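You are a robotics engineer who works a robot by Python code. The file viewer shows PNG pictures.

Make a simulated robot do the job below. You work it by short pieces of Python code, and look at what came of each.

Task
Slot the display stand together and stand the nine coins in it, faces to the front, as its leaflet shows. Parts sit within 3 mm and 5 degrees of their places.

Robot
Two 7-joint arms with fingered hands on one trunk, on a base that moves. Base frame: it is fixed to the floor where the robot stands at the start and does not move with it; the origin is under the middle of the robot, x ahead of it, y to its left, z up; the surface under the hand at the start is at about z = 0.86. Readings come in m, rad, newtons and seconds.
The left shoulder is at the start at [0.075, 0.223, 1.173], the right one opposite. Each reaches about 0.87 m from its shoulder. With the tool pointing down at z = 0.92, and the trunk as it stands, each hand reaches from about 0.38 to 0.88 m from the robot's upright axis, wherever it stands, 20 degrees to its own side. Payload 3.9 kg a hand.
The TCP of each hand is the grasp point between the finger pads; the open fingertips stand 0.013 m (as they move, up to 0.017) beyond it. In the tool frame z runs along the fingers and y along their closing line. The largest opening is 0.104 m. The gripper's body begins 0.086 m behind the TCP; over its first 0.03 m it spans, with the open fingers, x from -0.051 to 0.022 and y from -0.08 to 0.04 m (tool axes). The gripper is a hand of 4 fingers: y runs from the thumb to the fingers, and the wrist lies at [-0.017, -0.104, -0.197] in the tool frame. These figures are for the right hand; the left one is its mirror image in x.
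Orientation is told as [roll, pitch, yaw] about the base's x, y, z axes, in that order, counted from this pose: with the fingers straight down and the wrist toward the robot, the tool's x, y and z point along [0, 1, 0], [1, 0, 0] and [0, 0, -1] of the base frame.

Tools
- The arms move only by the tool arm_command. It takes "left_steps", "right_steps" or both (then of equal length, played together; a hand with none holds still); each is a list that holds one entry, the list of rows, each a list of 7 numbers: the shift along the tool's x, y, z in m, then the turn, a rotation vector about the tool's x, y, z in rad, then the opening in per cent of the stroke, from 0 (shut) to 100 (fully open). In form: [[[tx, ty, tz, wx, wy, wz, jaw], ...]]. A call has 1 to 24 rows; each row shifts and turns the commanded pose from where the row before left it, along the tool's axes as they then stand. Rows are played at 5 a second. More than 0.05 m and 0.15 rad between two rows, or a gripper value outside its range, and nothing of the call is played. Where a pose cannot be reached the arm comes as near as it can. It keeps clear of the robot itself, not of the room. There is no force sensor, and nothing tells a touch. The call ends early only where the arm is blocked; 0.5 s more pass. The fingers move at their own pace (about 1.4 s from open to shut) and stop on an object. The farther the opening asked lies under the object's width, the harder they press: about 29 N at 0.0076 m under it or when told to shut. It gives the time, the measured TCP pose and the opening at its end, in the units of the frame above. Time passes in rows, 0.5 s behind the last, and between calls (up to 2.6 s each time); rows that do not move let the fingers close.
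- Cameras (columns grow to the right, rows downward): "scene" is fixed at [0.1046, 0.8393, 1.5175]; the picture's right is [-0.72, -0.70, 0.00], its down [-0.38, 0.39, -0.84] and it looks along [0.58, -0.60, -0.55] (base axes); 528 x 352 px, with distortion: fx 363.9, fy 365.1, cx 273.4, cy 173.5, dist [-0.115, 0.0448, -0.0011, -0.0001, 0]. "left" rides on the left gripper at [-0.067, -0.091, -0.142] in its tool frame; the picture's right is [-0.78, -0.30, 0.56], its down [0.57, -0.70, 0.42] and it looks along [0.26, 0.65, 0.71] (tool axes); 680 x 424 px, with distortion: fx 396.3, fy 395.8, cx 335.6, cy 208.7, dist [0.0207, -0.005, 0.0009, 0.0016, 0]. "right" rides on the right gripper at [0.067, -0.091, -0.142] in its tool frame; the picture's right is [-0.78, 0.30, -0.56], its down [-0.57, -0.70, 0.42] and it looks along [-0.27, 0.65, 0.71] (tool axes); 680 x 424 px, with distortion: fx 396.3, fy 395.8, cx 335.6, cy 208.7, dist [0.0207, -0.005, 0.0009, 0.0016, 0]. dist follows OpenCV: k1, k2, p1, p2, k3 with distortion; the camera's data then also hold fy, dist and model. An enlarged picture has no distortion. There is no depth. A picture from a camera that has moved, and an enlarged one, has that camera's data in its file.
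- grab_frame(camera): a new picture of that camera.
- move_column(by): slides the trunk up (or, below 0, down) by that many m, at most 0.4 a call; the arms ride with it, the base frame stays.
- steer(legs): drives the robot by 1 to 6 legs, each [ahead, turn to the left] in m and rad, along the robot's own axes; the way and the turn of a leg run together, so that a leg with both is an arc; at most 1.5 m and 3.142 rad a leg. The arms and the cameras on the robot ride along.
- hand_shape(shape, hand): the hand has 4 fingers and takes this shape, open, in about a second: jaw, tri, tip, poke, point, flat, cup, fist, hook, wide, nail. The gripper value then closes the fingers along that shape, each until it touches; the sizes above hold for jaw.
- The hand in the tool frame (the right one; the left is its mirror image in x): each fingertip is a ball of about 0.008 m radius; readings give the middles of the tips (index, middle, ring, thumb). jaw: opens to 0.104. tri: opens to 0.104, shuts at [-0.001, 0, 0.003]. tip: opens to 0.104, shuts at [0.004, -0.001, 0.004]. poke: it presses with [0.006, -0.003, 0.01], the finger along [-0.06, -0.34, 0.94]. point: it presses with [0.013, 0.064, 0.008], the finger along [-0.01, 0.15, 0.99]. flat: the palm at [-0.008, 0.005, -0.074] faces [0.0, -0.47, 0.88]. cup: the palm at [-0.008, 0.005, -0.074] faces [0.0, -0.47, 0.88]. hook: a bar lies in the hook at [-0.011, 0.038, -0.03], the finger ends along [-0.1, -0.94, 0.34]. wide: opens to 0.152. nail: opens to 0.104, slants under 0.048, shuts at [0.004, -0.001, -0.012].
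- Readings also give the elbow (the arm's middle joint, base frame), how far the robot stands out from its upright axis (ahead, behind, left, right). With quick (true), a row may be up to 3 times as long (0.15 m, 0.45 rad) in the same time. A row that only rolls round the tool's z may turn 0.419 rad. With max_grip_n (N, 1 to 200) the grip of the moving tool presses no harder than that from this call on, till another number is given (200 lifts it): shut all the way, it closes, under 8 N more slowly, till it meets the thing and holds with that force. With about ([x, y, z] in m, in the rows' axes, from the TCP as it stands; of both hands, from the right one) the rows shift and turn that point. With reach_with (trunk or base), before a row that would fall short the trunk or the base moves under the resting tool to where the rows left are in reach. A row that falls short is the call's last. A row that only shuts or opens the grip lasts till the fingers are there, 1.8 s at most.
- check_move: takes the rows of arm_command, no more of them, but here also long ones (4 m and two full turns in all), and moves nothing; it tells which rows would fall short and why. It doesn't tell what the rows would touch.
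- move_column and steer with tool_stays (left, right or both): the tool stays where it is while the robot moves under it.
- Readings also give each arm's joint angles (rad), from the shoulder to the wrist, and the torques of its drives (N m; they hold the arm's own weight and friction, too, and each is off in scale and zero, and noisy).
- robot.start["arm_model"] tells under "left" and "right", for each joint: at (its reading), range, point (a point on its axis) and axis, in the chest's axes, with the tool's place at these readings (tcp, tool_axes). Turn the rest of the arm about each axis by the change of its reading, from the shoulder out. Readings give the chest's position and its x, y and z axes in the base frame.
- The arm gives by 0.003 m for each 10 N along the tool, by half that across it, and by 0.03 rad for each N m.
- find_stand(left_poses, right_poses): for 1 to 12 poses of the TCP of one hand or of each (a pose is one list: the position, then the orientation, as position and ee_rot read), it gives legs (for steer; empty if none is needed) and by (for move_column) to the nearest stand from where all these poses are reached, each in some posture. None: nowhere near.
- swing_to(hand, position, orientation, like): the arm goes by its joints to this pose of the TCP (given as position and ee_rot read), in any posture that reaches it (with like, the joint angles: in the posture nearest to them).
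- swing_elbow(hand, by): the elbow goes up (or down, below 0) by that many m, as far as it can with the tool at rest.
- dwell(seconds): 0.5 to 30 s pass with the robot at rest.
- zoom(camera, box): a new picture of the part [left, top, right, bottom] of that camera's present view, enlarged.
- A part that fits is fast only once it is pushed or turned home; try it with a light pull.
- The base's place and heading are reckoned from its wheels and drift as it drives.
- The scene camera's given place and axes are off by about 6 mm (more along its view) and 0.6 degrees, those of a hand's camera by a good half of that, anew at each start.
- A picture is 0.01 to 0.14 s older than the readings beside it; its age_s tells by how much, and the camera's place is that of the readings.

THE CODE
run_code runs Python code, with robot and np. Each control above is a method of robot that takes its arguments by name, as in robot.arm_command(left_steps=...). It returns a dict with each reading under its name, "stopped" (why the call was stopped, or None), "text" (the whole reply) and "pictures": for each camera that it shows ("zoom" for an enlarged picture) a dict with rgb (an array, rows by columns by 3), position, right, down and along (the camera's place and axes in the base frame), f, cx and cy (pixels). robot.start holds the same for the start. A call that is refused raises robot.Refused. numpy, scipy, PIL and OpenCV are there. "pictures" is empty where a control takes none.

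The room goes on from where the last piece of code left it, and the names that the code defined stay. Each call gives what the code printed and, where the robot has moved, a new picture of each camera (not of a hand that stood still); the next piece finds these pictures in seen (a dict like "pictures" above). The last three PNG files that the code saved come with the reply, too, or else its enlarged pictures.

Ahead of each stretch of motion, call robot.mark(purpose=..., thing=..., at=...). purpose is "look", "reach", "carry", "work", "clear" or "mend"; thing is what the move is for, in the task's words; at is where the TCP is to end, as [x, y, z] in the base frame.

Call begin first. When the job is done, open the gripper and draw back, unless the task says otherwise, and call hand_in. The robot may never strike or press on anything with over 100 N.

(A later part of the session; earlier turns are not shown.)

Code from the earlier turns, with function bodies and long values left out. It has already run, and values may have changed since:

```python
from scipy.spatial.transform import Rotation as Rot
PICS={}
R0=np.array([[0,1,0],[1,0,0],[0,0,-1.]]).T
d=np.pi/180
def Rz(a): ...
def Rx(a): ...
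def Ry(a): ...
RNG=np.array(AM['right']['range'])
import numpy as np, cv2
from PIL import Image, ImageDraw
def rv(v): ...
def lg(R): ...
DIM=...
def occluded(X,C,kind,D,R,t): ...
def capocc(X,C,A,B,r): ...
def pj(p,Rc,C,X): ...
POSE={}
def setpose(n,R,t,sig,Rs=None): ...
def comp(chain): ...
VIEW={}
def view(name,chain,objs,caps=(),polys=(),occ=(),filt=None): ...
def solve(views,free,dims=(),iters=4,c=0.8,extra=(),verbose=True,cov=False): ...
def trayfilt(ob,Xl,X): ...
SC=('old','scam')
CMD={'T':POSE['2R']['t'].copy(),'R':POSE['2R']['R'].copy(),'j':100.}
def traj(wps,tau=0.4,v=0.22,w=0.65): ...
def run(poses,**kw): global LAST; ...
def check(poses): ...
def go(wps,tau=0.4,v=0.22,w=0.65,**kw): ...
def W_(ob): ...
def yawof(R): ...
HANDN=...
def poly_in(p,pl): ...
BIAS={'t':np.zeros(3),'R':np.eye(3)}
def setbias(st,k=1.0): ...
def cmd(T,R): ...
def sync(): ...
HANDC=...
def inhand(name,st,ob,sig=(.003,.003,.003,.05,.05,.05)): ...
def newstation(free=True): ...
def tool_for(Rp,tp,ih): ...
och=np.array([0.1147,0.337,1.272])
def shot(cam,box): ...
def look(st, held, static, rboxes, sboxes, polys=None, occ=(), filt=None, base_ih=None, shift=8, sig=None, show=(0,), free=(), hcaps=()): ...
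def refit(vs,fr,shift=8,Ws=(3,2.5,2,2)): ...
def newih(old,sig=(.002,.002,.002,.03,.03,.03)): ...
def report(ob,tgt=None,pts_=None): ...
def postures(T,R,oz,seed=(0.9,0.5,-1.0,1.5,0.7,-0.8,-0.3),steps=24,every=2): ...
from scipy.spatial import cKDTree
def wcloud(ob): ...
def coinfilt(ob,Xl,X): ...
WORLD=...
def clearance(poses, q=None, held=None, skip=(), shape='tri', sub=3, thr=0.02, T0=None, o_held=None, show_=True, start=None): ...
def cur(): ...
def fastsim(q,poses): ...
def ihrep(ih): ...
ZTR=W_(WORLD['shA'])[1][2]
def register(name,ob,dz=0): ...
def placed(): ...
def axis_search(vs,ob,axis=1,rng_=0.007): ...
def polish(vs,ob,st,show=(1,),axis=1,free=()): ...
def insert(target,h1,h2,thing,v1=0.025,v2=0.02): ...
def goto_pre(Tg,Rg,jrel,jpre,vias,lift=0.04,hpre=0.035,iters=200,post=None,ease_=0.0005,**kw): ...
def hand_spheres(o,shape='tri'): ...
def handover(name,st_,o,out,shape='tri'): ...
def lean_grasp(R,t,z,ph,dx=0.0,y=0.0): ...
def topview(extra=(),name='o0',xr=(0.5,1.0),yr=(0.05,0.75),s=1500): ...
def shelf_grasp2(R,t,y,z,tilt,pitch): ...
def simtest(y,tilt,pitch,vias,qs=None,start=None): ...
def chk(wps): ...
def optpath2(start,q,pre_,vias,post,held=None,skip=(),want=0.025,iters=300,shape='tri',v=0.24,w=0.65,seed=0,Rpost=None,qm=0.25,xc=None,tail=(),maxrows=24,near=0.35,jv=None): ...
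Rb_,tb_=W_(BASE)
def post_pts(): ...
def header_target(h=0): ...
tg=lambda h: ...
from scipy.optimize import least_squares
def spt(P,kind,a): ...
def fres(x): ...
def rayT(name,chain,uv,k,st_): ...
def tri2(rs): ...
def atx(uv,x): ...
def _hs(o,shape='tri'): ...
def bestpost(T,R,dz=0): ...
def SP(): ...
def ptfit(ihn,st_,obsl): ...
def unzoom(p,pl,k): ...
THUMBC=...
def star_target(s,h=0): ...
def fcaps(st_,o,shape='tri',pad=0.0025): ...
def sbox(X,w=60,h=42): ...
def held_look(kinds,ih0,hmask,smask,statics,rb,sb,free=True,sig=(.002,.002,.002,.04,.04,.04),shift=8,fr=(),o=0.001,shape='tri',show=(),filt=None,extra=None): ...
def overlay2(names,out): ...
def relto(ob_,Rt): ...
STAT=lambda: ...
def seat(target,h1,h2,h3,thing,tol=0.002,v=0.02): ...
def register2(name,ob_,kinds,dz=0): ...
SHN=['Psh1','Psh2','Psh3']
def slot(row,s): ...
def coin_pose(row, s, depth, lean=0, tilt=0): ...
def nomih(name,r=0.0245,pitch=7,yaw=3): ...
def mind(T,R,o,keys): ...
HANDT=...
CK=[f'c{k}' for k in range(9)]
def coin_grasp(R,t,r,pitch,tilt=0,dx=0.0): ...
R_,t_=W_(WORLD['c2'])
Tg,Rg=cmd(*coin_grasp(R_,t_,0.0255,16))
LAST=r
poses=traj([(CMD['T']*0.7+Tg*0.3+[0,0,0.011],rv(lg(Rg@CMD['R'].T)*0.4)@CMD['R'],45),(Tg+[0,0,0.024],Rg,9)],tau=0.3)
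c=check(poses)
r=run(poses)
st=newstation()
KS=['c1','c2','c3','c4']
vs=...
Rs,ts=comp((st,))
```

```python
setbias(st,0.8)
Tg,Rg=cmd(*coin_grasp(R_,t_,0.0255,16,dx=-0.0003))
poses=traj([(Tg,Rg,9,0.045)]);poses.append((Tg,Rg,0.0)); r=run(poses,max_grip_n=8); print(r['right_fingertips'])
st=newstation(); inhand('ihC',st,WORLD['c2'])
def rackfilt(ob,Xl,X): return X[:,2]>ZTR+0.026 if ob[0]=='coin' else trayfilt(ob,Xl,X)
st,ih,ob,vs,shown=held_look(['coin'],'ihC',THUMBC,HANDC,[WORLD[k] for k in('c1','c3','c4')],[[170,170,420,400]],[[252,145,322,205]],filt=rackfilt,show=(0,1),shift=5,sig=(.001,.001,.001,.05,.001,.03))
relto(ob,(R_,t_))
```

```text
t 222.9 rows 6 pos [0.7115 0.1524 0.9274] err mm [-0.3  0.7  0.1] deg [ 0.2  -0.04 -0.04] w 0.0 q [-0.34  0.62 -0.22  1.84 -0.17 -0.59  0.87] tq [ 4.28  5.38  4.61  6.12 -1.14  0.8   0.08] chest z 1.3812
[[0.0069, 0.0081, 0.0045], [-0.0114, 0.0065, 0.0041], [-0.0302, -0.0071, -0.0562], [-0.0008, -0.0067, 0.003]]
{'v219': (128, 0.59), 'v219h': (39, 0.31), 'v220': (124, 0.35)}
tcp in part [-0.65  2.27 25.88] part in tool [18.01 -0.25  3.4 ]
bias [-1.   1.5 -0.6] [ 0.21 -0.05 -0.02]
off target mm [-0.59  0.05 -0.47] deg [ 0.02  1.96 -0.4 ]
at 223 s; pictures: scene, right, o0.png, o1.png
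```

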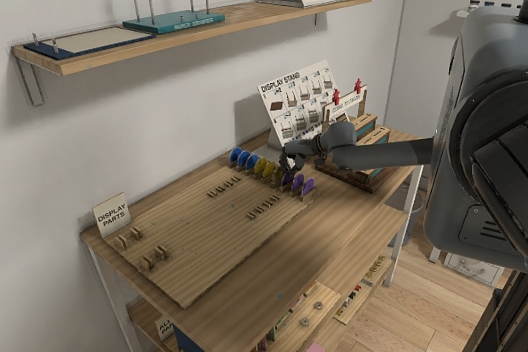

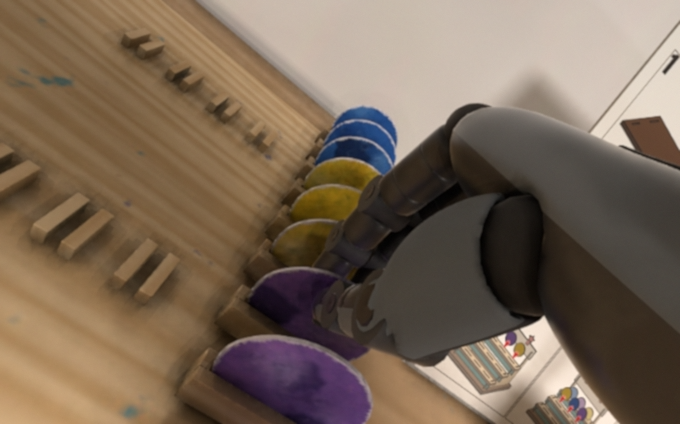

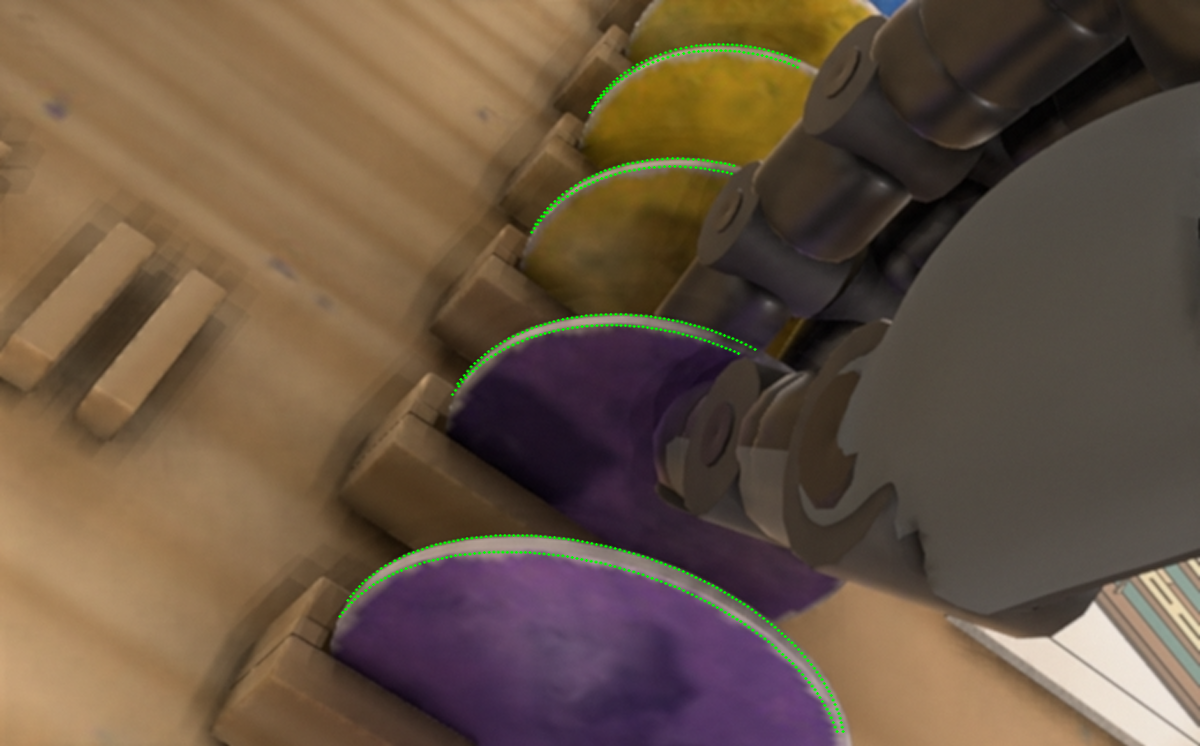

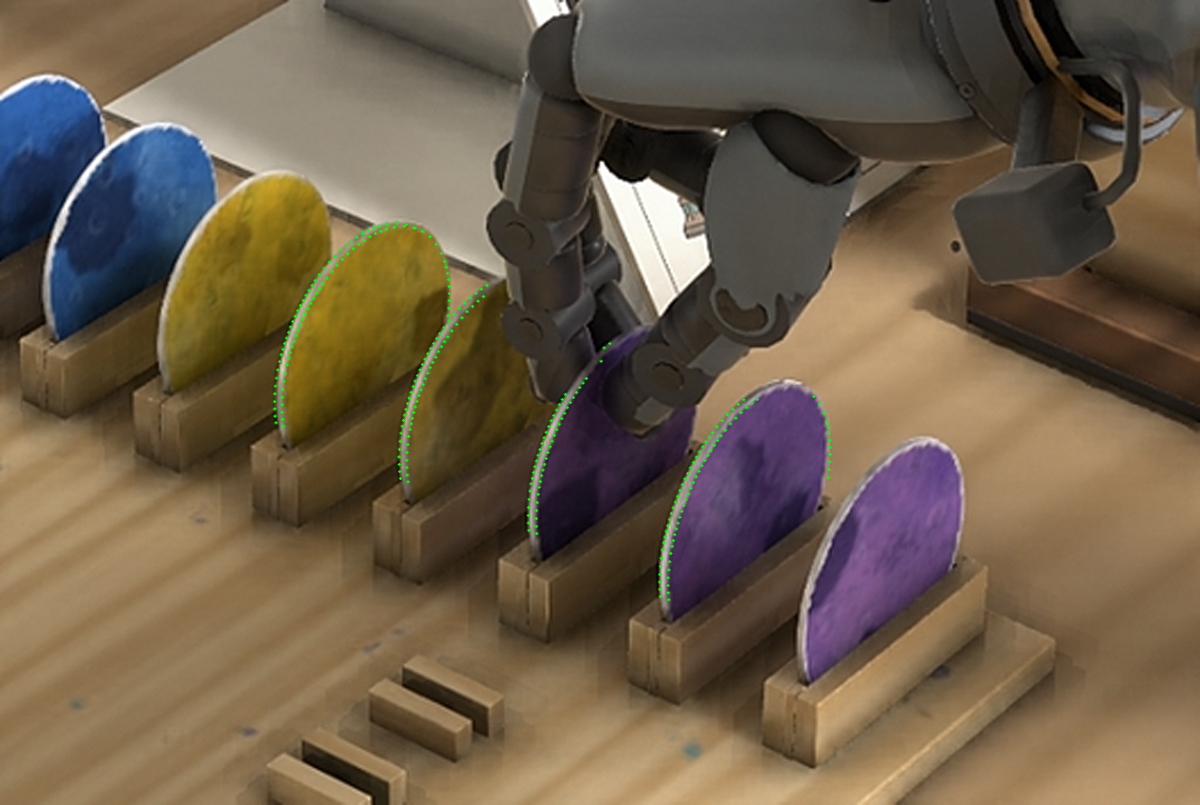

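```python
BIAS['t']*=0;BIAS['R']=np.eye(3); ih0=ih
nomih('ihN',0.0255,16)
def coin_hover(row,s,lean,tilt,back,ihn='ihN',gap=0.010):
    Th,Rh=tool_for(*coin_pose(row,s,-gap,lean,tilt),ihn); return Th+Rb_@[-back,0,0],Rh
def plan_coin(key,Th,Rh,vias,ihn,post=None,iters=250,lift=0.03,want=0.022):
    H=('coin',POSE[ihn]['R'],POSE[ihn]['t'])
    post=post or [(Th+Rb_@[-0.012,0.012,0.018],Rh,0),(Th,Rh,0,0.1)]
    w=optpath2(cur(),LAST['right_joint angles'],[(CMD['T']+[0,0,lift],CMD['R'],0,0.07)],vias,post,held=H,skip=(key,),want=want,qm=0.25,iters=iters,v=0.22)
    p=traj(w,v=0.22); clearance(p,held=H,skip=(key,),thr=0.02); c=check(p); print(c,Th,np.round([q[0] for q in p[::2]],3).tolist()); return p,c
Th,Rh=coin_hover(2,0,4,0,0.006)
p3,c=plan_coin('c2',Th,Rh,[[0.70,0.13,1.01,3,0,-16],[0.645,0.0,1.08,2,0,-18]],ih0)
```

```text
cost 4.02 t 18.6 [[0.66, 0.046, 1.075, -3.416, -9.641, -6.43], [0.64, -0.06, 1.09, -13.991, 7.315, -0.213]]
 rows 16 close: {'HELD-rack': (np.float64(0.6), 1), 'thumb-c1': (np.float64(6.4), 0), 'middle-c3': (np.float64(8.2), 0), 'HELD-Psh3': (np.float64(9.9), 15), 'middle-Phdr': (np.float64(11.1), 15), 'index-c3': (np.float64(16.0), 0), 'HELD-c1': (np.float64(17.9), 4)}
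 margins [0.24 1.03 1.96 0.2  1.66 0.9  2.13] end q [-0.88  0.9   0.57  1.92  1.2  -0.41 -0.1 ] elbow [ 0.17 -0.11  1.28]
every row is in reach [ 0.6704 -0.1426  1.0582] [[0.712, 0.152, 0.931], [0.709, 0.147, 0.958], [0.687, 0.102, 1.013], [0.662, 0.044, 1.068], [0.646, -0.028, 1.085], [0.645, -0.081, 1.086], [0.655, -0.118, 1.079], [0.668, -0.14, 1.062]]
at 223 s; pictures: scene
```

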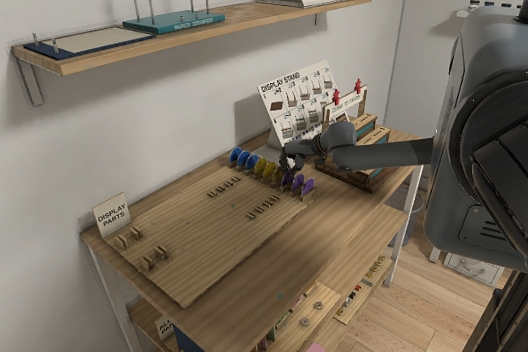

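```python
def plain(key,Th,Rh,V,ihn,lift=0.03,post=None,v=0.22):
    H=('coin',POSE[ihn]['R'],POSE[ihn]['t']); R0c=CMD['R']; n=len(V)
    w=[(CMD['T']+[0,0,lift],R0c,0,0.07)]+[(np.array(x[:3]),rv(lg(Rh@R0c.T)*(i+1)/(n+1))@R0c@Rx((x[3] if len(x)>3 else 0)*d),0) for i,x in enumerate(V)]+(post or [(Th+Rb_@[-0.012,0.012,0.018],Rh,0),(Th,Rh,0,0.1)])
    p=traj(w,v=v); clearance(p,held=H,skip=(key,),thr=0.025); c=check(p); print(c); return p,c
for V in ([[0.675,0.07,1.06],[0.648,-0.04,1.09]],[[0.675,0.07,1.06,5],[0.648,-0.04,1.09,6]],[[0.675,0.06,1.06,8],[0.645,-0.05,1.085,8]]):
    p3,c=plain('c2',Th,Rh,V,ih0)
```

```text
rows 14 close: {'HELD-rack': (np.float64(0.6), 0), 'thumb-c1': (np.float64(6.4), 0), 'middle-c3': (np.float64(8.2), 0), 'HELD-Psh3': (np.float64(9.9), 13), 'middle-Phdr': (np.float64(11.1), 13), 'index-c3': (np.float64(15.9), 0), 'middle-sL': (np.float64(19.2), 8), 'HELD-c1': (np.float64(21.2), 4), 'middle-Pst2': (np.float64(22.4), 9), 'middle-Pst2f': (np.float64(22.7), 9), 'index-Phdr': (np.float64(24.0), 13)}
 margins [-0.01  1.03  2.07  0.27  2.25  1.34  2.13] end q [-1.1   1.18  0.41  1.84  0.61 -0.01  0.72] elbow [ 0.2  -0.14  1.36]
every row is in reach
 rows 14 close: {'HELD-rack': (np.float64(0.6), 0), 'thumb-c1': (np.float64(6.4), 0), 'middle-c3': (np.float64(8.2), 0), 'HELD-Psh3': (np.float64(9.9), 13), 'middle-Phdr': (np.float64(11.1), 13), 'index-c3': (np.float64(15.9), 0), 'middle-sL': (np.float64(17.6), 8), 'middle-Pst2': (np.float64(18.7), 9), 'HELD-c1': (np.float64(19.8), 4), 'middle-Pst2f': (np.float64(20.1), 9), 'ring-Phdr': (np.float64(22.3), 7), 'index-Phdr': (np.float64(24.0), 13)}
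 margins [0.01 1.03 2.04 0.26 2.05 1.29 2.13] end q [-1.09  1.17  0.44  1.87  0.81 -0.05  0.51] elbow [ 0.19 -0.14  1.36]
every row is in reach
 rows 14 close: {'HELD-rack': (np.float64(0.6), 0), 'thumb-c1': (np.float64(6.4), 0), 'middle-c3': (np.float64(8.2), 0), 'HELD-Psh3': (np.float64(9.9), 13), 'middle-Phdr': (np.float64(11.1), 13), 'middle-sL': (np.float64(14.6), 8), 'index-c3': (np.float64(15.9), 0), 'ring-Phdr': (np.float64(17.0), 7), 'middle-Pst2': (np.float64(17.4), 9), 'middle-Pst2f': (np.float64(18.7), 9), 'HELD-c1': (np.float64(19.3), 4), 'index-Phdr': (np.float64(24.0), 13)}
 margins [0.02 1.03 2.02 0.27 1.97 1.27 2.13] end q [-1.09  1.16  0.45  1.88  0.89 -0.08  0.42] elbow [ 0.19 -0.13  1.36]
every row is in reach
at 223 s; pictures: scene
```

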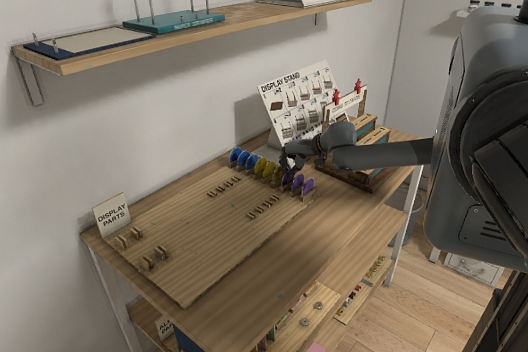

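```python
print(LAST['right_elbow'])
PS=postures(CMD['T'],CMD['R'],och[2],seed=LAST['right_joint angles'],steps=14,every=1); PS.sort(key=lambda a:a[1][1])
V=[[0.675,0.07,1.06],[0.645,-0.04,1.09]]
def simcoin(q,Th,Rh,V):
    R0c=CMD['R']; n=len(V)
    w=[(CMD['T']+[0,0,0.03],R0c,0,0.07)]+[(np.array(x[:3]),rv(lg(Rh@R0c.T)*(i+1)/(n+1))@R0c,0) for i,x in enumerate(V)]+[(Th+Rb_@[-0.012,0.012,0.018],Rh,0),(Th,Rh,0,0.1)]
    Q,E,err=fastsim(q,traj(w,v=0.22)); mg=np.minimum(Q-RNG[:,0],RNG[:,1]-Q).min(0); return f'mg {mg.min():.2f}({mg.argmin()}) q5 {Q[-1][5]:.2f} el {np.round(E[-1],2)}'
TG={'topM':(coin_hover(2,0,4,0,0.006),V),'topL':(coin_hover(2,1,4,15,0.006),V),'frontL':(coin_hover(0,1,-8,0,0),[[0.67,0.07,1.03],[0.59,-0.02,1.02]])}
for q,e,m in PS:
    if e[2]<1.2:
        print(np.round(q,2),np.round(e,3),' | '.join(k+' '+simcoin(q,*a,b) for k,(a,b) in TG.items()))
```

```text
[0.2486, -0.0229, 1.1464]
[-0.31  0.87 -0.38  1.81 -0.29 -0.57  1.26] [ 0.282 -0.065  1.19 ] topM mg -0.05(0) q5 0.06 el [ 0.2  -0.14  1.36] | topL mg -0.03(0) q5 0.14 el [ 0.2  -0.14  1.35] | frontL mg -0.12(0) q5 -0.13 el [ 0.15 -0.13  1.36]
[-0.32  0.79 -0.33  1.82 -0.25 -0.57  1.14] [ 0.271 -0.054  1.177] topM mg -0.04(0) q5 0.04 el [ 0.2  -0.14  1.36] | topL mg -0.02(0) q5 0.12 el [ 0.2  -0.14  1.36] | frontL mg -0.10(0) q5 -0.15 el [ 0.15 -0.12  1.36]
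[-0.33  0.72 -0.28  1.83 -0.22 -0.57  1.03] [ 0.261 -0.041  1.165] topM mg -0.03(0) q5 0.02 el [ 0.2  -0.14  1.36] | topL mg -0.02(0) q5 0.11 el [ 0.2  -0.14  1.36] | frontL mg -0.09(0) q5 -0.18 el [ 0.14 -0.12  1.35]
[-0.34  0.65 -0.23  1.83 -0.18 -0.58  0.91] [ 0.251 -0.028  1.154] topM mg -0.02(0) q5 -0.00 el [ 0.2  -0.14  1.36] | topL mg -0.03(0) q5 0.09 el [ 0.2  -0.14  1.37] | frontL mg -0.07(0) q5 -0.22 el [ 0.14 -0.12  1.35]
[-0.34  0.57 -0.19  1.84 -0.14 -0.59  0.79] [ 0.243 -0.013  1.143] topM mg 0.01(0) q5 -0.03 el [ 0.2  -0.14  1.36] | topL mg -0.03(0) q5 0.08 el [ 0.21 -0.14  1.38] | frontL mg -0.04(0) q5 -0.26 el [ 0.13 -0.11  1.34]
[-0.35  0.49 -0.14  1.85 -0.11 -0.6   0.68] [0.235 0.004 1.133] topM mg 0.03(0) q5 -0.07 el [ 0.19 -0.13  1.36] | topL mg -0.03(0) q5 0.07 el [ 0.21 -0.14  1.38] | frontL mg -0.01(0) q5 -0.32 el [ 0.12 -0.11  1.32]
[-0.34  0.42 -0.1   1.85 -0.07 -0.61  0.56] [0.228 0.021 1.124] topM mg 0.08(0) q5 -0.16 el [ 0.19 -0.13  1.34] | topL mg -0.08(0) q5 0.09 el [ 0.22 -0.14  1.4 ] | frontL mg 0.04(0) q5 -0.39 el [ 0.12 -0.1   1.31]
[-0.34  0.34 -0.05  1.86 -0.04 -0.63  0.45] [0.223 0.04  1.116] topM mg 0.19(0) q5 -0.33 el [ 0.17 -0.12  1.3 ] | topL mg 0.20(0) q5 -0.38 el [ 0.17 -0.11  1.29] | frontL mg 0.09(0) q5 -0.49 el [ 0.11 -0.08  1.28]
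[-0.33  0.26 -0.01  1.87 -0.01 -0.64  0.34] [0.218 0.06  1.109] topM mg 0.21(3) q5 -0.51 el [ 0.17 -0.1   1.26] | topL mg 0.23(3) q5 -0.57 el [ 0.16 -0.09  1.24] | frontL mg 0.16(0) q5 -0.59 el [ 0.1  -0.06  1.25]
[-0.31  0.18  0.04  1.87  0.02 -0.66  0.22] [0.215 0.081 1.104] topM mg 0.21(3) q5 -0.65 el [ 0.17 -0.07  1.22] | topL mg 0.23(3) q5 -0.72 el [ 0.17 -0.06  1.2 ] | frontL mg 0.22(3) q5 -0.70 el [ 0.1  -0.04  1.22]
[-0.3   0.1   0.09  1.88  0.04 -0.68  0.11] [0.214 0.102 1.099] topM mg 0.20(3) q5 -0.77 el [ 0.18 -0.05  1.19] | topL mg 0.22(3) q5 -0.84 el [ 0.17 -0.03  1.17] | frontL mg 0.21(3) q5 -0.80 el [ 0.1  -0.01  1.2 ]
[-0.27  0.03  0.15  1.88  0.06 -0.7   0.  ] [0.213 0.124 1.096] topM mg 0.20(3) q5 -0.88 el [ 0.19 -0.03  1.16] | topL mg 0.22(3) q5 -0.95 el [ 0.19 -0.01  1.15] | frontL mg 0.21(3) q5 -0.90 el [0.11 0.01 1.17]
[-0.25 -0.05  0.2   1.89  0.08 -0.73 -0.1 ] [0.215 0.147 1.095] topM mg 0.20(3) q5 -0.97 el [ 0.2  -0.01  1.15] | topL mg 0.22(3) q5 -1.05 el [0.2  0.01 1.13] | frontL mg 0.20(3) q5 -0.99 el [0.12 0.04 1.15]
[-0.21 -0.13  0.26  1.9   0.1  -0.75 -0.21] [0.218 0.169 1.095] topM mg 0.19(3) q5 -1.05 el [0.22 0.01 1.13] | topL mg 0.22(3) q5 -1.13 el [0.22 0.03 1.12] | frontL mg 0.20(3) q5 -1.08 el [0.13 0.06 1.13]
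[-0.18 -0.2   0.33  1.9   0.11 -0.77 -0.31] [0.222 0.191 1.096] topM mg 0.19(3) q5 -1.12 el [0.23 0.03 1.12] | topL mg 0.20(1) q5 -1.21 el [0.23 0.05 1.11] | frontL mg 0.20(1) q5 -1.15 el [0.15 0.08 1.12]
[-0.13 -0.28  0.4   1.9   0.12 -0.8  -0.41] [0.228 0.213 1.099] topM mg 0.12(1) q5 -1.19 el [0.25 0.04 1.11] | topL mg 0.12(1) q5 -1.28 el [0.25 0.07 1.1 ] | frontL mg 0.12(1) q5 -1.22 el [0.16 0.1  1.11]
[-0.08 -0.34  0.48  1.91  0.13 -0.82 -0.5 ] [0.235 0.233 1.104] topM mg 0.05(1) q5 -1.25 el [0.27 0.06 1.11] | topL mg 0.05(1) q5 -1.34 el [0.26 0.09 1.1 ] | frontL mg 0.05(1) q5 -1.28 el [0.18 0.12 1.1 ]
at 223 s; pictures: none, as the robot has not moved
```

```python
robot.mark(purpose='carry',thing='purple coin for the top row',at=list(map(float,Th)))
r=robot.swing_elbow(hand='right',by=-0.045); LAST=r; print(r['right_elbow'],np.round(r['right_joint angles'],2),r['right_position'],r['stopped'],r['right_width'],r['chest position'])
Tq,Rq=sync(); print((Tq-CMD['T'])*1000,np.degrees(lg(Rq@CMD['R'].T))); CMD['T'],CMD['R']=Tq,Rq
p3,c=plain('c2',Th,Rh,[[0.675,0.07,1.06],[0.642,-0.04,1.09]],ih0)
```

```text
[0.2153, 0.0601, 1.1093] [-0.33  0.26 -0.01  1.87 -0.01 -0.64  0.35] [0.7113, 0.1529, 0.9273] None 0.0 [0.1149, 0.3369, 1.382]
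[-0.4543  0.3537  0.22  ] [-0.0001 -0.0392 -0.0462]
 rows 14 close: {'HELD-rack': (np.float64(0.4), 0), 'HELD-tray': (np.float64(2.0), 0), 'thumb-c1': (np.float64(6.3), 0), 'middle-c3': (np.float64(8.6), 0), 'HELD-Psh3': (np.float64(9.9), 13), 'middle-Phdr': (np.float64(11.1), 13), 'index-c3': (np.float64(16.4), 0), 'HELD-c1': (np.float64(20.9), 4), 'middle-sL': (np.float64(22.0), 8), 'index-Phdr': (np.float64(24.0), 13)}
 margins [0.29 0.67 1.95 0.21 1.66 1.18 2.65] end q [-0.82  0.82  0.6   1.93  1.2  -0.49 -0.17] elbow [ 0.17 -0.1   1.26]
every row is in reach
at 224 s; pictures: scene
```

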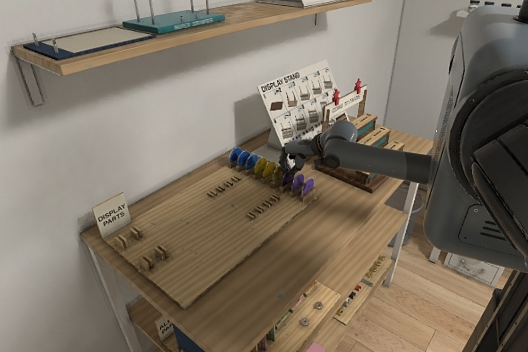

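```python
del WORLD['c2']
r=run(p3); print(r['right_fingertips'],r['right_elbow'])
nomih('ihN2',0.0255,12)
def coin_look(ih0,free=True,show=(1,2),shift=10,sig=(.002,.002,.002,.12,.001,.04),filt=None,fr=()):
    X=CMD['T']-[0,0,0.02]
    return held_look(['coin'],ih0,THUMBC,HANDC,STAT(),[[0,0,680,424],[190,210,430,410]],[sbox(X,66,48),[300,65,420,185]],free=free,show=show,shift=shift,sig=sig,filt=filt,fr=fr)
st,ih,ob,vs,shown=coin_look('ihN2',show=(0,1,2))
relto(ob,coin_pose(2,0,0))
```

```text
t 227.2 rows 14 pos [ 0.6702 -0.1425  1.0586] err mm [-0.2  0.1  0.4] deg [ 0.03 -0.01 -0.02] w 0.0 q [-0.81  0.82  0.6   1.93  1.19 -0.5  -0.17] tq [-1.28  9.06  8.32  3.7  -0.84  1.02  0.08] chest z 1.382
[[0.0074, 0.0071, 0.0041], [-0.0113, 0.0064, 0.0043], [-0.0299, -0.0045, -0.0641], [-0.0008, -0.0067, 0.003]] [0.169, -0.0982, 1.257]
{'v222': (440, 0.37), 'v222h': (43, 0.73), 'v223': (222, 0.27), 'v223h': (65, 0.43), 'v224': (469, 0.51), 'v225': (490, 0.34)}
tcp in part [ 1.23  2.31 21.34] part in tool [6.51 0.3  4.43]
bias [ 0.5  0.6 -1. ] [ 0.01 -0.02  0.  ]
off target mm [-6.4   0.52 13.25] deg [  0.8  -13.49  -1.33]
at 227 s; pictures: scene, right, o0.png, o1.png, o2.png
```

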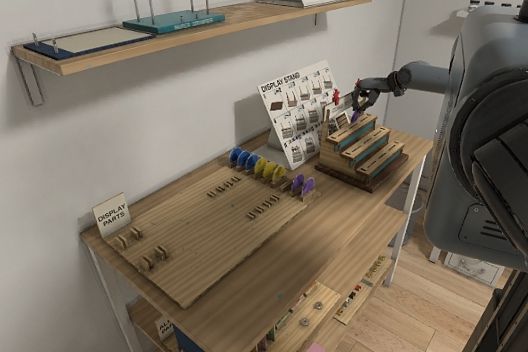

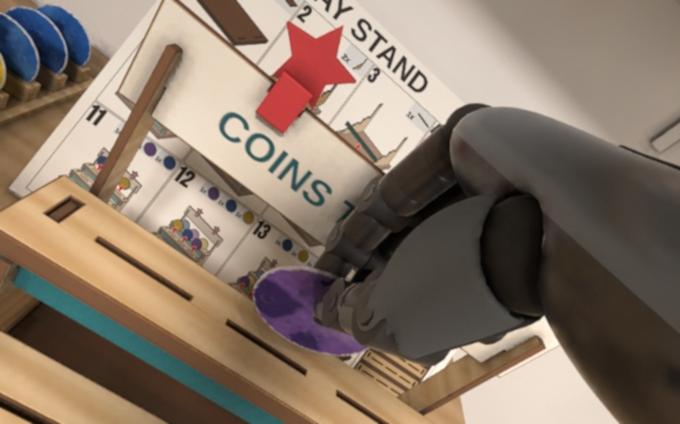

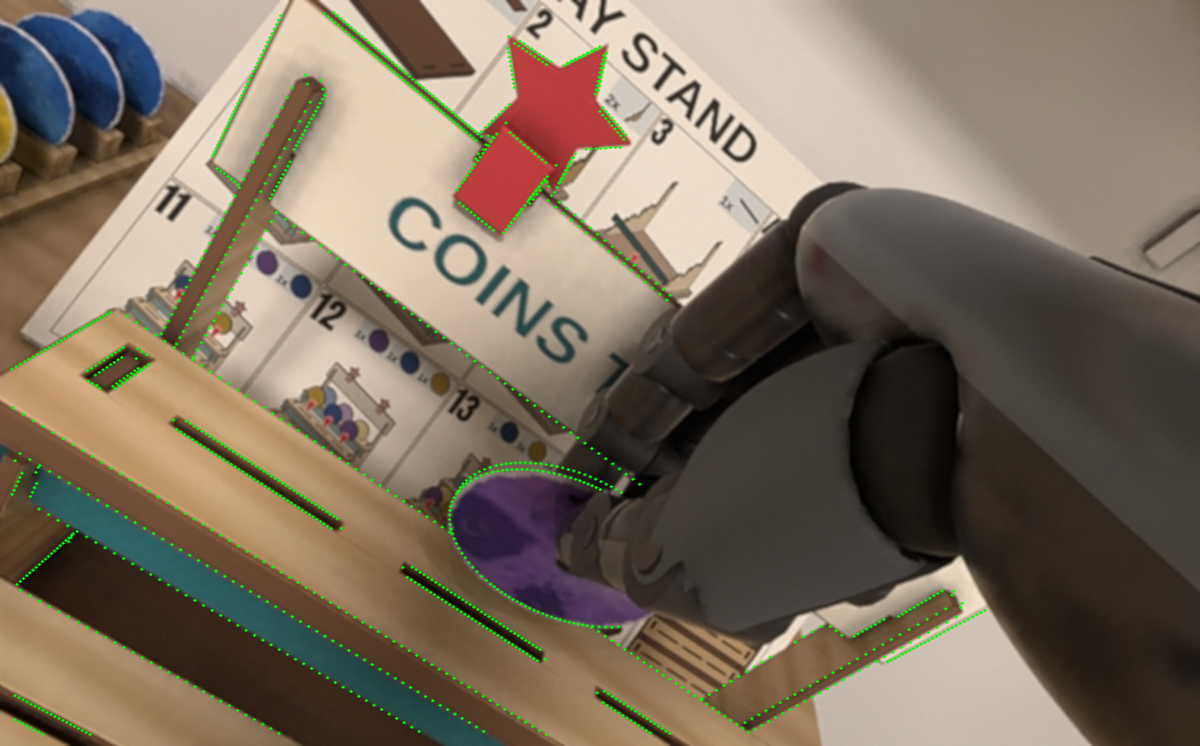

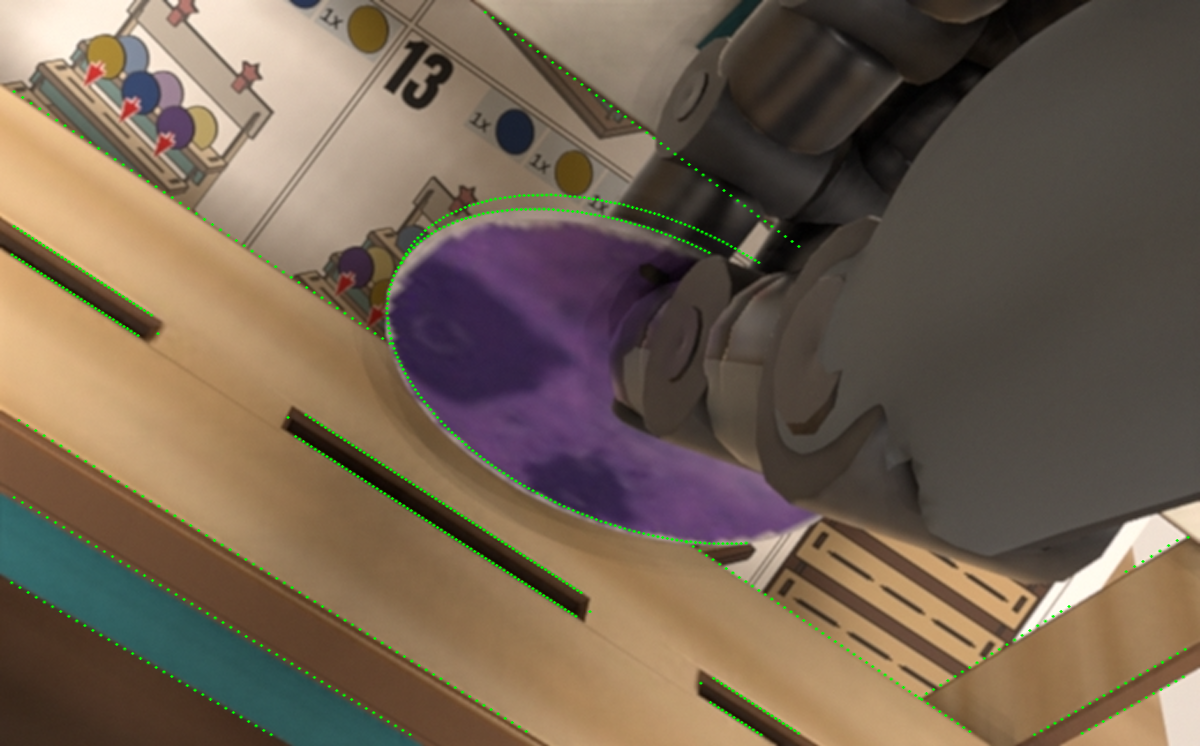

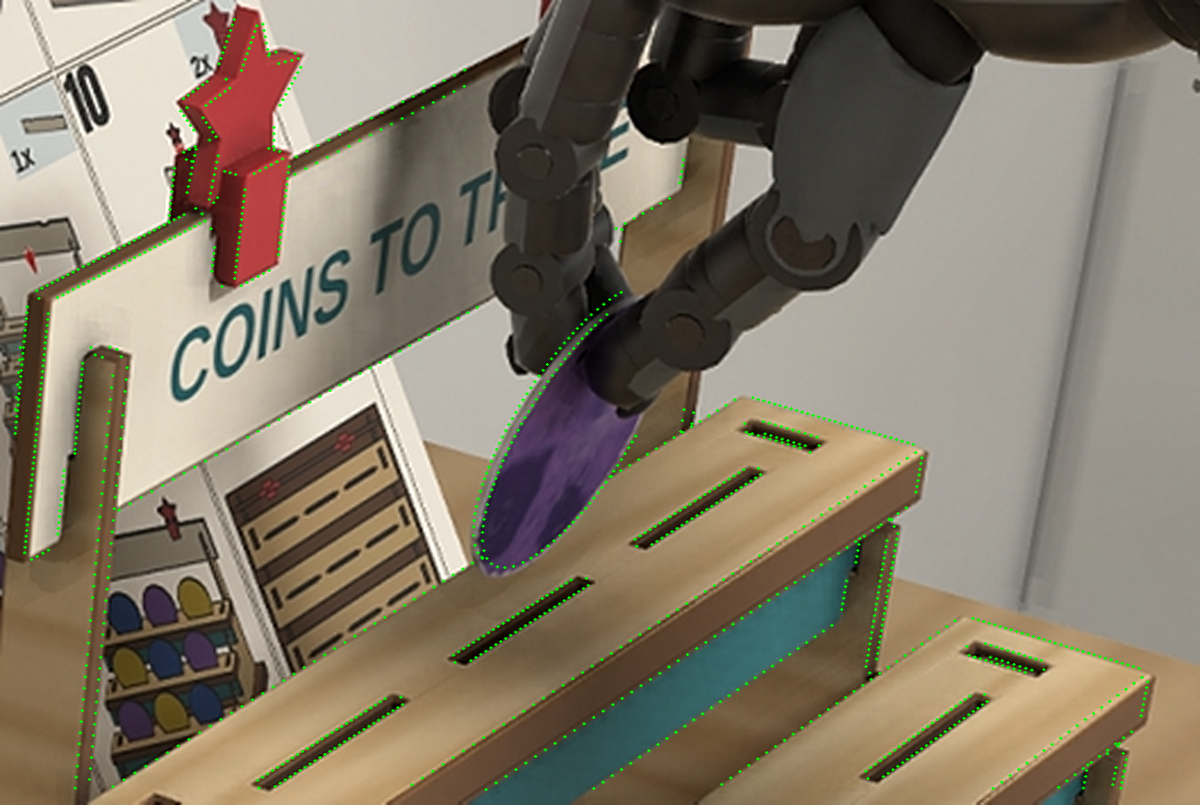

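```python
from scipy.ndimage import map_coordinates, gaussian_filter
FACE=dict(R=30.6,x=-1.15)
def satmap(p):
    if '_sat' not in p:
        im=gaussian_filter(p['rgb'].astype(np.float32),(0.7,0.7,0)); p['_sat']=(im.max(2)-im.min(2))/(im.max(2)+12)
    return p['_sat']
def facepts(ph,r=None): r=(FACE['R'] if r is None else r); return np.c_[np.full(len(ph),FACE['x']),r*np.cos(ph),r*np.sin(ph)]/1000
def face_meas(nm,ob_,win=4.0,zmin=None,occ=()):
    v=VIEW[nm]; p=v['pic']; Rc,C=comp(v['chain']); R,t=W_(ob_); ph=np.arange(0,360,3)*d
    X=facepts(ph)@R.T+t; u=pj(p,Rc,C,X); ut=pj(p,Rc,C,facepts(ph+0.01)@R.T+t)-u; ur=pj(p,Rc,C,facepts(ph,FACE['R']+1)@R.T+t)-u
    n=np.c_[ut[:,1],-ut[:,0]]; n/=np.linalg.norm(n,axis=1)[:,None]; n*=np.sign((n*ur).sum(1))[:,None]
    ppm=p['f']/np.linalg.norm(t-C)/1000; Wp=win*ppm; S=satmap(p); h,w=S.shape
    ok=(u[:,0]>Wp+2)&(u[:,0]<w-Wp-2)&(u[:,1]>Wp+2)&(u[:,1]<h-Wp-2)
    if zmin is not None: ok&=X[:,2]>zmin
    for pl in v['polys']:
        pl=np.array(pl,np.float32); ok&=np.array([cv2.pointPolygonTest(pl,tuple(map(float,a)),True)<-1 and cv2.pointPolygonTest(pl,tuple(map(float,a-b*Wp)),True)<-1 for a,b in zip(u,n)])
    for A,B,r in v['caps']: ok&=~capocc(X,C,A,B,r)
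    for o_ in occ:
        if o_[1]!=ob_[1]: ok&=~occluded(X,C,o_[0],DIM[o_[0]],*W_(o_))
    ss=np.arange(-Wp,Wp+.01,0.25); P=u[:,None]+n[:,None]*ss[None,:,None]; s=map_coordinates(S,[P[...,1],P[...,0]],order=1,mode='nearest')
    ins=np.median(s[:,:6],axis=1); ok&=ins>0.25; thr=np.minimum(ins*0.62,ins-0.12)[:,None]; below=s<thr; j=below.argmax(1); ok&=below.any(1)&(j>2)
    ar=np.arange(len(j)); j=np.maximum(j,1); off=ss[j-1]+0.25*(s[ar,j-1]-thr[:,0])/np.maximum(s[ar,j-1]-s[ar,j],1e-6)
    return ph[ok],(u+n*off[:,None])[ok],n[ok],ppm
def face_res(nm,ob_,m):
    v=VIEW[nm]; R,t=W_(ob_); return ((pj(v['pic'],*comp(v['chain']),facepts(m[0])@R.T+t)-m[1])*m[2]).sum(1)
def face_fit(names,ob_,views,fr,wins=(4,2.5,1.8,1.5),zmin=None,occ=(),extra=()):
    for win in wins:
        ex=list(extra); info={}
        for nm in names:
            m=face_meas(nm,ob_,win,zmin,occ)
            if len(m[0])<5: continue
            r0=face_res(nm,ob_,m); sg=max(0.8,0.22*m[3]); cc=max(sg,1.3*np.median(np.abs(r0))); wt=1/np.sqrt(1+(r0/cc)**2)/(1.6*sg)
            ex.append((lambda nm=nm,m=m,wt=wt:face_res(nm,ob_,m)*wt,list(VIEW[nm]['chain'])+list(ob_[1]),[])); VIEW[nm]['face']=m
        c=solve(views,fr,iters=3,extra=ex,verbose=False,cov=True)
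    print({nm:(len(VIEW[nm]['face'][0]),round(float(np.median(np.abs(face_res(nm,ob_,VIEW[nm]['face'])))/VIEW[nm]['face'][3]),2)) for nm in names if 'face' in VIEW[nm]},'sd',c[fr[-1]])
# calibration on coins in the rack
for nm,ks in (('v212',['c1','c3']),('v216',['c1','c3']),('v214',['c0','c1','c3','c4','c6','c7'])):
    for k in ks:
        m=face_meas(nm,WORLD[k],2.5,ZTR+0.027,[WORLD[q] for q in WORLD if q[0]=='c']+[('coin',('old','tray','c2'))]); r0=-face_res(nm,WORLD[k],m)
        v=VIEW[nm]; R,t=W_(WORLD[k]); Rc,C=comp(v['chain']); u=pj(v['pic'],Rc,C,facepts(m[0])@R.T+t)
        Jr=((pj(v['pic'],Rc,C,facepts(m[0],FACE['R']+1)@R.T+t)-u)*m[2]).sum(1); Jx=((pj(v['pic'],Rc,C,(facepts(m[0])+[0.001,0,0])@R.T+t)-u)*m[2]).sum(1)
        s=least_squares(lambda x:Jr*x[0]+Jx*x[1]-r0,[0,0],loss='cauchy'); print(nm,k,len(r0),'dR,dx',s.x.round(2),'mad mm',(np.median(np.abs(s.fun))/m[3]).round(2))
```

```text
v212 c1 35 dR,dx [-0.79  0.74] mad mm 0.08
v212 c3 65 dR,dx [0.4  0.21] mad mm 0.22
v216 c1 35 dR,dx [-0.87  1.09] mad mm 0.15
v216 c3 25 dR,dx [-0.49  0.75] mad mm 0.19
v214 c0 65 dR,dx [-0.48  0.62] mad mm 0.09
v214 c1 65 dR,dx [0.24 0.33] mad mm 0.15
v214 c3 65 dR,dx [0.5  0.12] mad mm 0.15
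v214 c4 65 dR,dx [ 0.93 -0.17] mad mm 0.16
v214 c6 63 dR,dx [-0.2   0.19] mad mm 0.19
v214 c7 62 dR,dx [ 0.19 -0.25] mad mm 0.25
at 227 s; pictures: none, as the robot has not moved
```

```python
FACE.update(R=30.6,x=-1.0)
def coin_fit(st_,ih_,shown_,wins=(4,2.5,1.8,1.5),zmin=None,show=()):
    ob_=('coin',(st_,ih_)); names=[s[-1] for s in shown_]; allv=[n for s in shown_ for n in s]
    for n in names: VIEW[n]['obs'].pop(ob_,None)
    face_fit(names,ob_,allv,[st_,ih_],wins,zmin,occ=[o for o in STAT() if o[0]=='coin']); ihrep(ih_)
    for i,k in enumerate(show):
        overlay2(shown_[k],f'o{i}'); v=VIEW[shown_[k][-1]]; I=np.array(Image.open(f'o{i}.png')); kk=1200/v['pic']['rgb'].shape[1]
        if 'face' in v:
            for q in (v['face'][1]+.5)*kk-.5: cv2.circle(I,(int(q[0]),int(q[1])),2,(255,255,0),-1)
        Image.fromarray(I).save(f'o{i}.png')
    return ob_
nomih(ih,0.025,6.5,3.5); POSE[ih]['sig'][:]=[.002,.002,.002,.06,.001,.04]
ob=coin_fit(st,ih,shown,show=(1,2)); relto(ob,coin_pose(2,0,0))
```

```text
{'v222h': (77, 0.24), 'v223h': (77, 0.14), 'v224': (74, 0.1), 'v225': (30, 0.29)} sd [0.12 0.12 0.22 0.17 0.06 0.17]
tcp in part [-0.05  3.46 24.38] part in tool [ 6.67 -0.01  3.47]
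off target mm [-4.49 -0.78 10.6 ] deg [  0.33 -13.33  -0.44]
at 227 s; pictures: o0.png, o1.png
```

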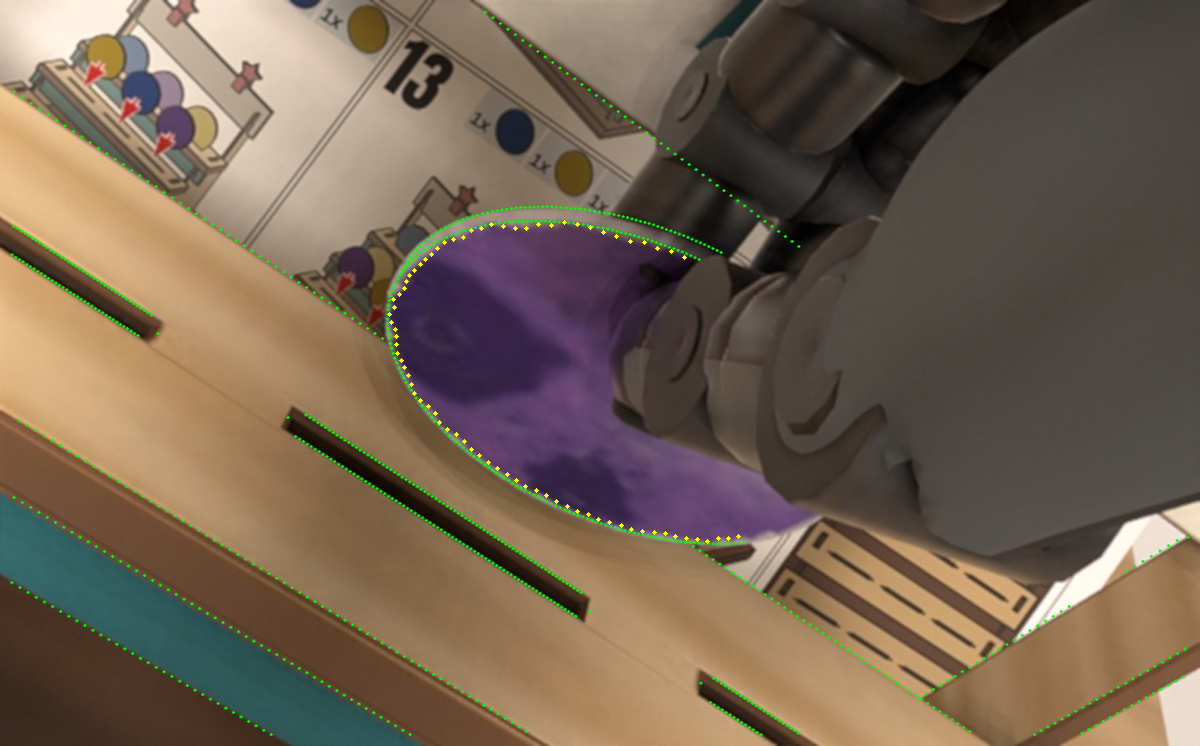

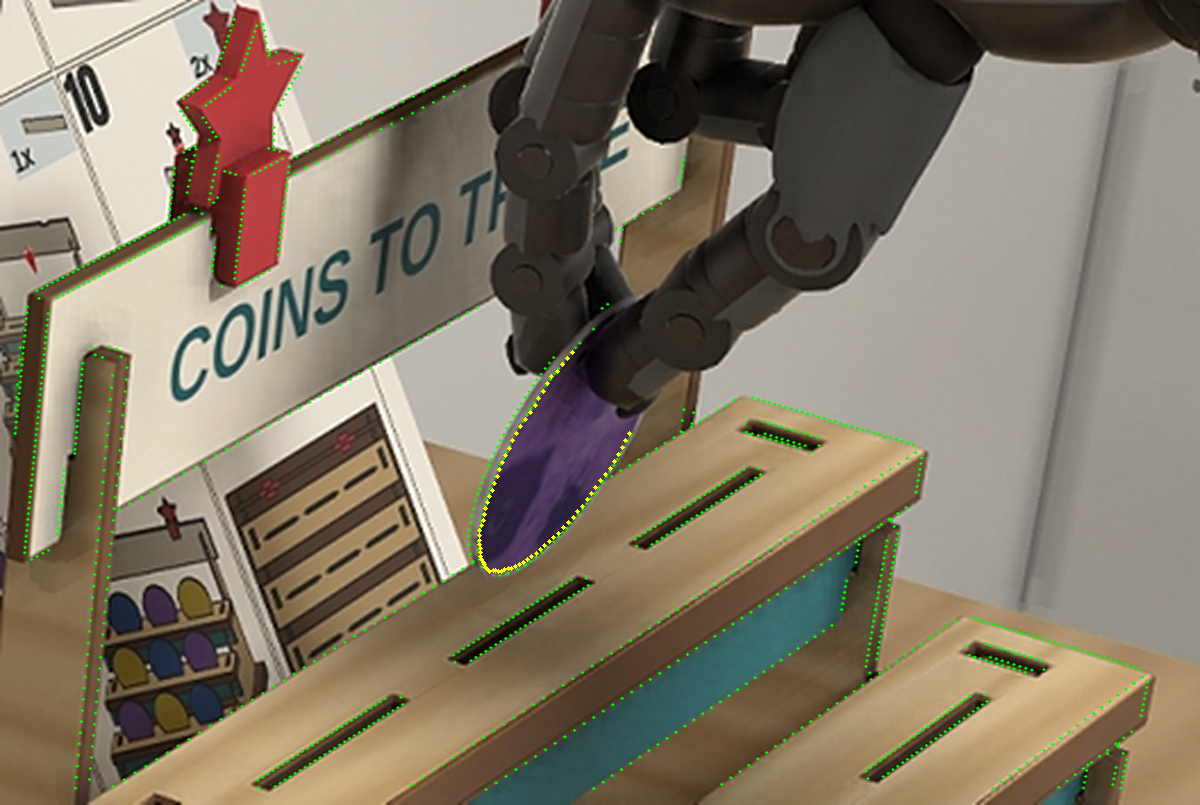

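```python
def ih_pitch(ihn): return np.degrees(lg(POSE[ihn]['R']@R0))[0] if False else ihang(ihn)[0]
def ihang(ihn): return np.degrees(lg(POSE[ihn]['R']@R0))
print(ihang(ih))
def coin_tool(row,s,depth,lean,extra,tilt,ihn):
    # extra: how far the slot has turned the coin in the pinch, degrees
    Rq=rv([extra*d,0,0]); c0=np.array([0,0,0.0035]); Ri,ti=Rq@POSE[ihn]['R'],c0+Rq@(POSE[ihn]['t']-c0)
    Rp,tp=coin_pose(row,s,depth,lean,tilt); Rt_=Rp@Ri.T; return tp-Rt_@ti,Rt_
SCH=[(-0.003,9.5,0),(0.0025,9.5,0),(0.004,6,6),(0.0065,3.5,11),(0.010,1.5,14.5),(0.0135,1.2,15)]
for dp,ln,ex in SCH:
    T,R=coin_tool(2,0,dp,ln,ex,0,ih); print(dp,ln,ex,np.round(Rb_.T@(T-tb_)*1000,1),np.round(np.degrees(np.arccos(-R[2,2])),1),mind(T,R,0.0,['Phdr']),mind(T,R,0.007,['Phdr','Psh3']))
```

```text
[ 6.669  -0.0068  3.471 ]
-0.003 9.5 0 [ 45.4   3.2 169. ] 16.2 {'Phdr': (np.float64(6.2), 'middle')} {'Phdr': (np.float64(4.5), 'middle'), 'Psh3': (np.float64(44.0), 'thumb')}
0.0025 9.5 0 [ 46.3   3.2 163.6] 16.2 {'Phdr': (np.float64(5.4), 'middle')} {'Phdr': (np.float64(3.7), 'middle'), 'Psh3': (np.float64(38.6), 'thumb')}
0.004 6 6 [ 49.3   3.2 162.4] 18.7 {'Phdr': (np.float64(4.2), 'middle')} {'Phdr': (np.float64(2.5), 'middle'), 'Psh3': (np.float64(37.0), 'thumb')}
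0.0065 3.5 11 [ 51.5   3.1 160. ] 21.2 {'Phdr': (np.float64(3.9), 'middle')} {'Phdr': (np.float64(2.3), 'middle'), 'Psh3': (np.float64(34.2), 'thumb')}
0.01 1.5 14.5 [ 53.1   3.1 156.6] 22.7 {'Phdr': (np.float64(3.5), 'middle')} {'Phdr': (np.float64(1.8), 'middle'), 'Psh3': (np.float64(30.4), 'thumb')}
0.0135 1.2 15 [ 53.4   3.1 153.1] 22.9 {'Phdr': (np.float64(3.4), 'middle')} {'Phdr': (np.float64(1.8), 'middle'), 'Psh3': (np.float64(26.9), 'thumb')}
at 227 s; pictures: none, as the robot has not moved
```

```python
setbias(st); ihF=ih
ct=lambda dp,ln,ex,row=2,s=0,tilt=0:cmd(*coin_tool(row,s,dp,ln,ex,tilt,ihF))
robot.mark(purpose='work',thing='purple coin for the top row',at=list(map(float,ct(0.0135,1.2,16.5)[0])))
r=go([(*ct(-0.0035,9.5,0),0,0.02),(*ct(0.0025,9.5,0),0,0.012)],tau=0.2,w=0.15)
def coin_look(ih0,free=True,show=(1,2),sig=(.0015,.0015,.0015,.05,.001,.03),zmin=None,wins=(3,2,1.5,1.5),sb2=True):
    X=CMD['T']-[0,0,0.02]; st_=newstation(free); ih_=newih(ih0,sig); ob_=('coin',(st_,ih_)); S_=STAT(); shown_=[]; vs_=[]
    for b in ([0,0,680,424],[190,210,430,410]):
        n=shot('right',b); PICS[n+'h']=PICS[n]
        view(n,(st_,'heR'),S_,polys=[poly_in(PICS[n],HANDC),poly_in(PICS[n],TIPS)],occ=[ob_],filt=slotfilt); view(n+'h',(st_,'heR'),[ob_],polys=[poly_in(PICS[n],THUMBC)],occ=S_); shown_.append((n,n+'h')); vs_.append(n)
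    for b in (sbox(X,66,48),):
        n=shot('scene',b); PICS[n+'h']=PICS[n]; cp=fcaps(st_,0.001)
        view(n,SC,S_,caps=cp,occ=[ob_],filt=slotfilt); view(n+'h',SC,[ob_],caps=cp,occ=S_); shown_.append((n,n+'h')); vs_.append(n)
    refit(vs_,[st_],5)
    coin_fit(st_,ih_,shown_,wins,zmin,show); print('bias',np.round((POSE[st_]['t']-CMD['T'])*1000,1),np.round(np.degrees(lg(POSE[st_]['R']@CMD['R'].T)),2))
    return st_,ih_,ob_,shown_
TIPS=[(312,262),(330,225),(400,240),(400,300),(320,300)]
def slotfilt(ob_,Xl,X): return Xl[:,2]>-10 if ob_[0]=='coin' else np.ones(len(Xl),bool)
def coinrep(ob_,row,s):
    Rs_,ts_=slot(row,s); R,t=W_(ob_); c=Rs_.T@(t-ts_)*1000; n=Rs_.T@R[:,0]; lean=np.degrees(np.arcsin(n[2])); Rr=DIM['coin']['D']/2
    dn=-(np.array([0,0,1.])-n*n[2]); dn/=np.linalg.norm(dn); b=c+dn*Rr
    print(f'centre {c.round(2)} lean {lean:.2f} yaw {np.degrees(np.arctan2(n[1],n[0])):.2f} bottom {b.round(2)} x at mouth {(c+dn*(-c[2]/dn[2]))[0]:.2f}')
st,ih,ob,shown=coin_look(ihF,zmin=slot(2,0)[1][2]+0.002); coinrep(ob,2,0)
```

```text
t 228.8 rows 6 pos [ 0.6721 -0.1412  1.0444] err mm [ 0.5  0.4 -0.6] deg [-0.05 -0.08 -0.1 ] w 0.0 q [-0.78  0.85  0.56  1.9   1.16 -0.55 -0.14] tq [-0.19 10.41  8.73  2.6  -0.76  0.95  0.07] chest z 1.382
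{'v227': (439, 0.4), 'v228': (234, 0.3), 'v229': (465, 0.53)}
{'v227h': (56, 0.23), 'v228h': (56, 0.18), 'v229h': (53, 0.15)} sd [0.12 0.13 0.26 0.24 0.06 0.19]
tcp in part [-0.25  3.56 24.72] part in tool [ 6.61 -0.01  3.41]
bias [ 0.1  0.3 -1.2] [-0.1  -0.04 -0.04]
centre [-4.97 -0.41 28.16] lean 9.59 yaw 0.04 bottom [ 0.28 -0.41 -2.94] x at mouth -0.22
at 229 s; pictures: scene, right, o0.png, o1.png
```

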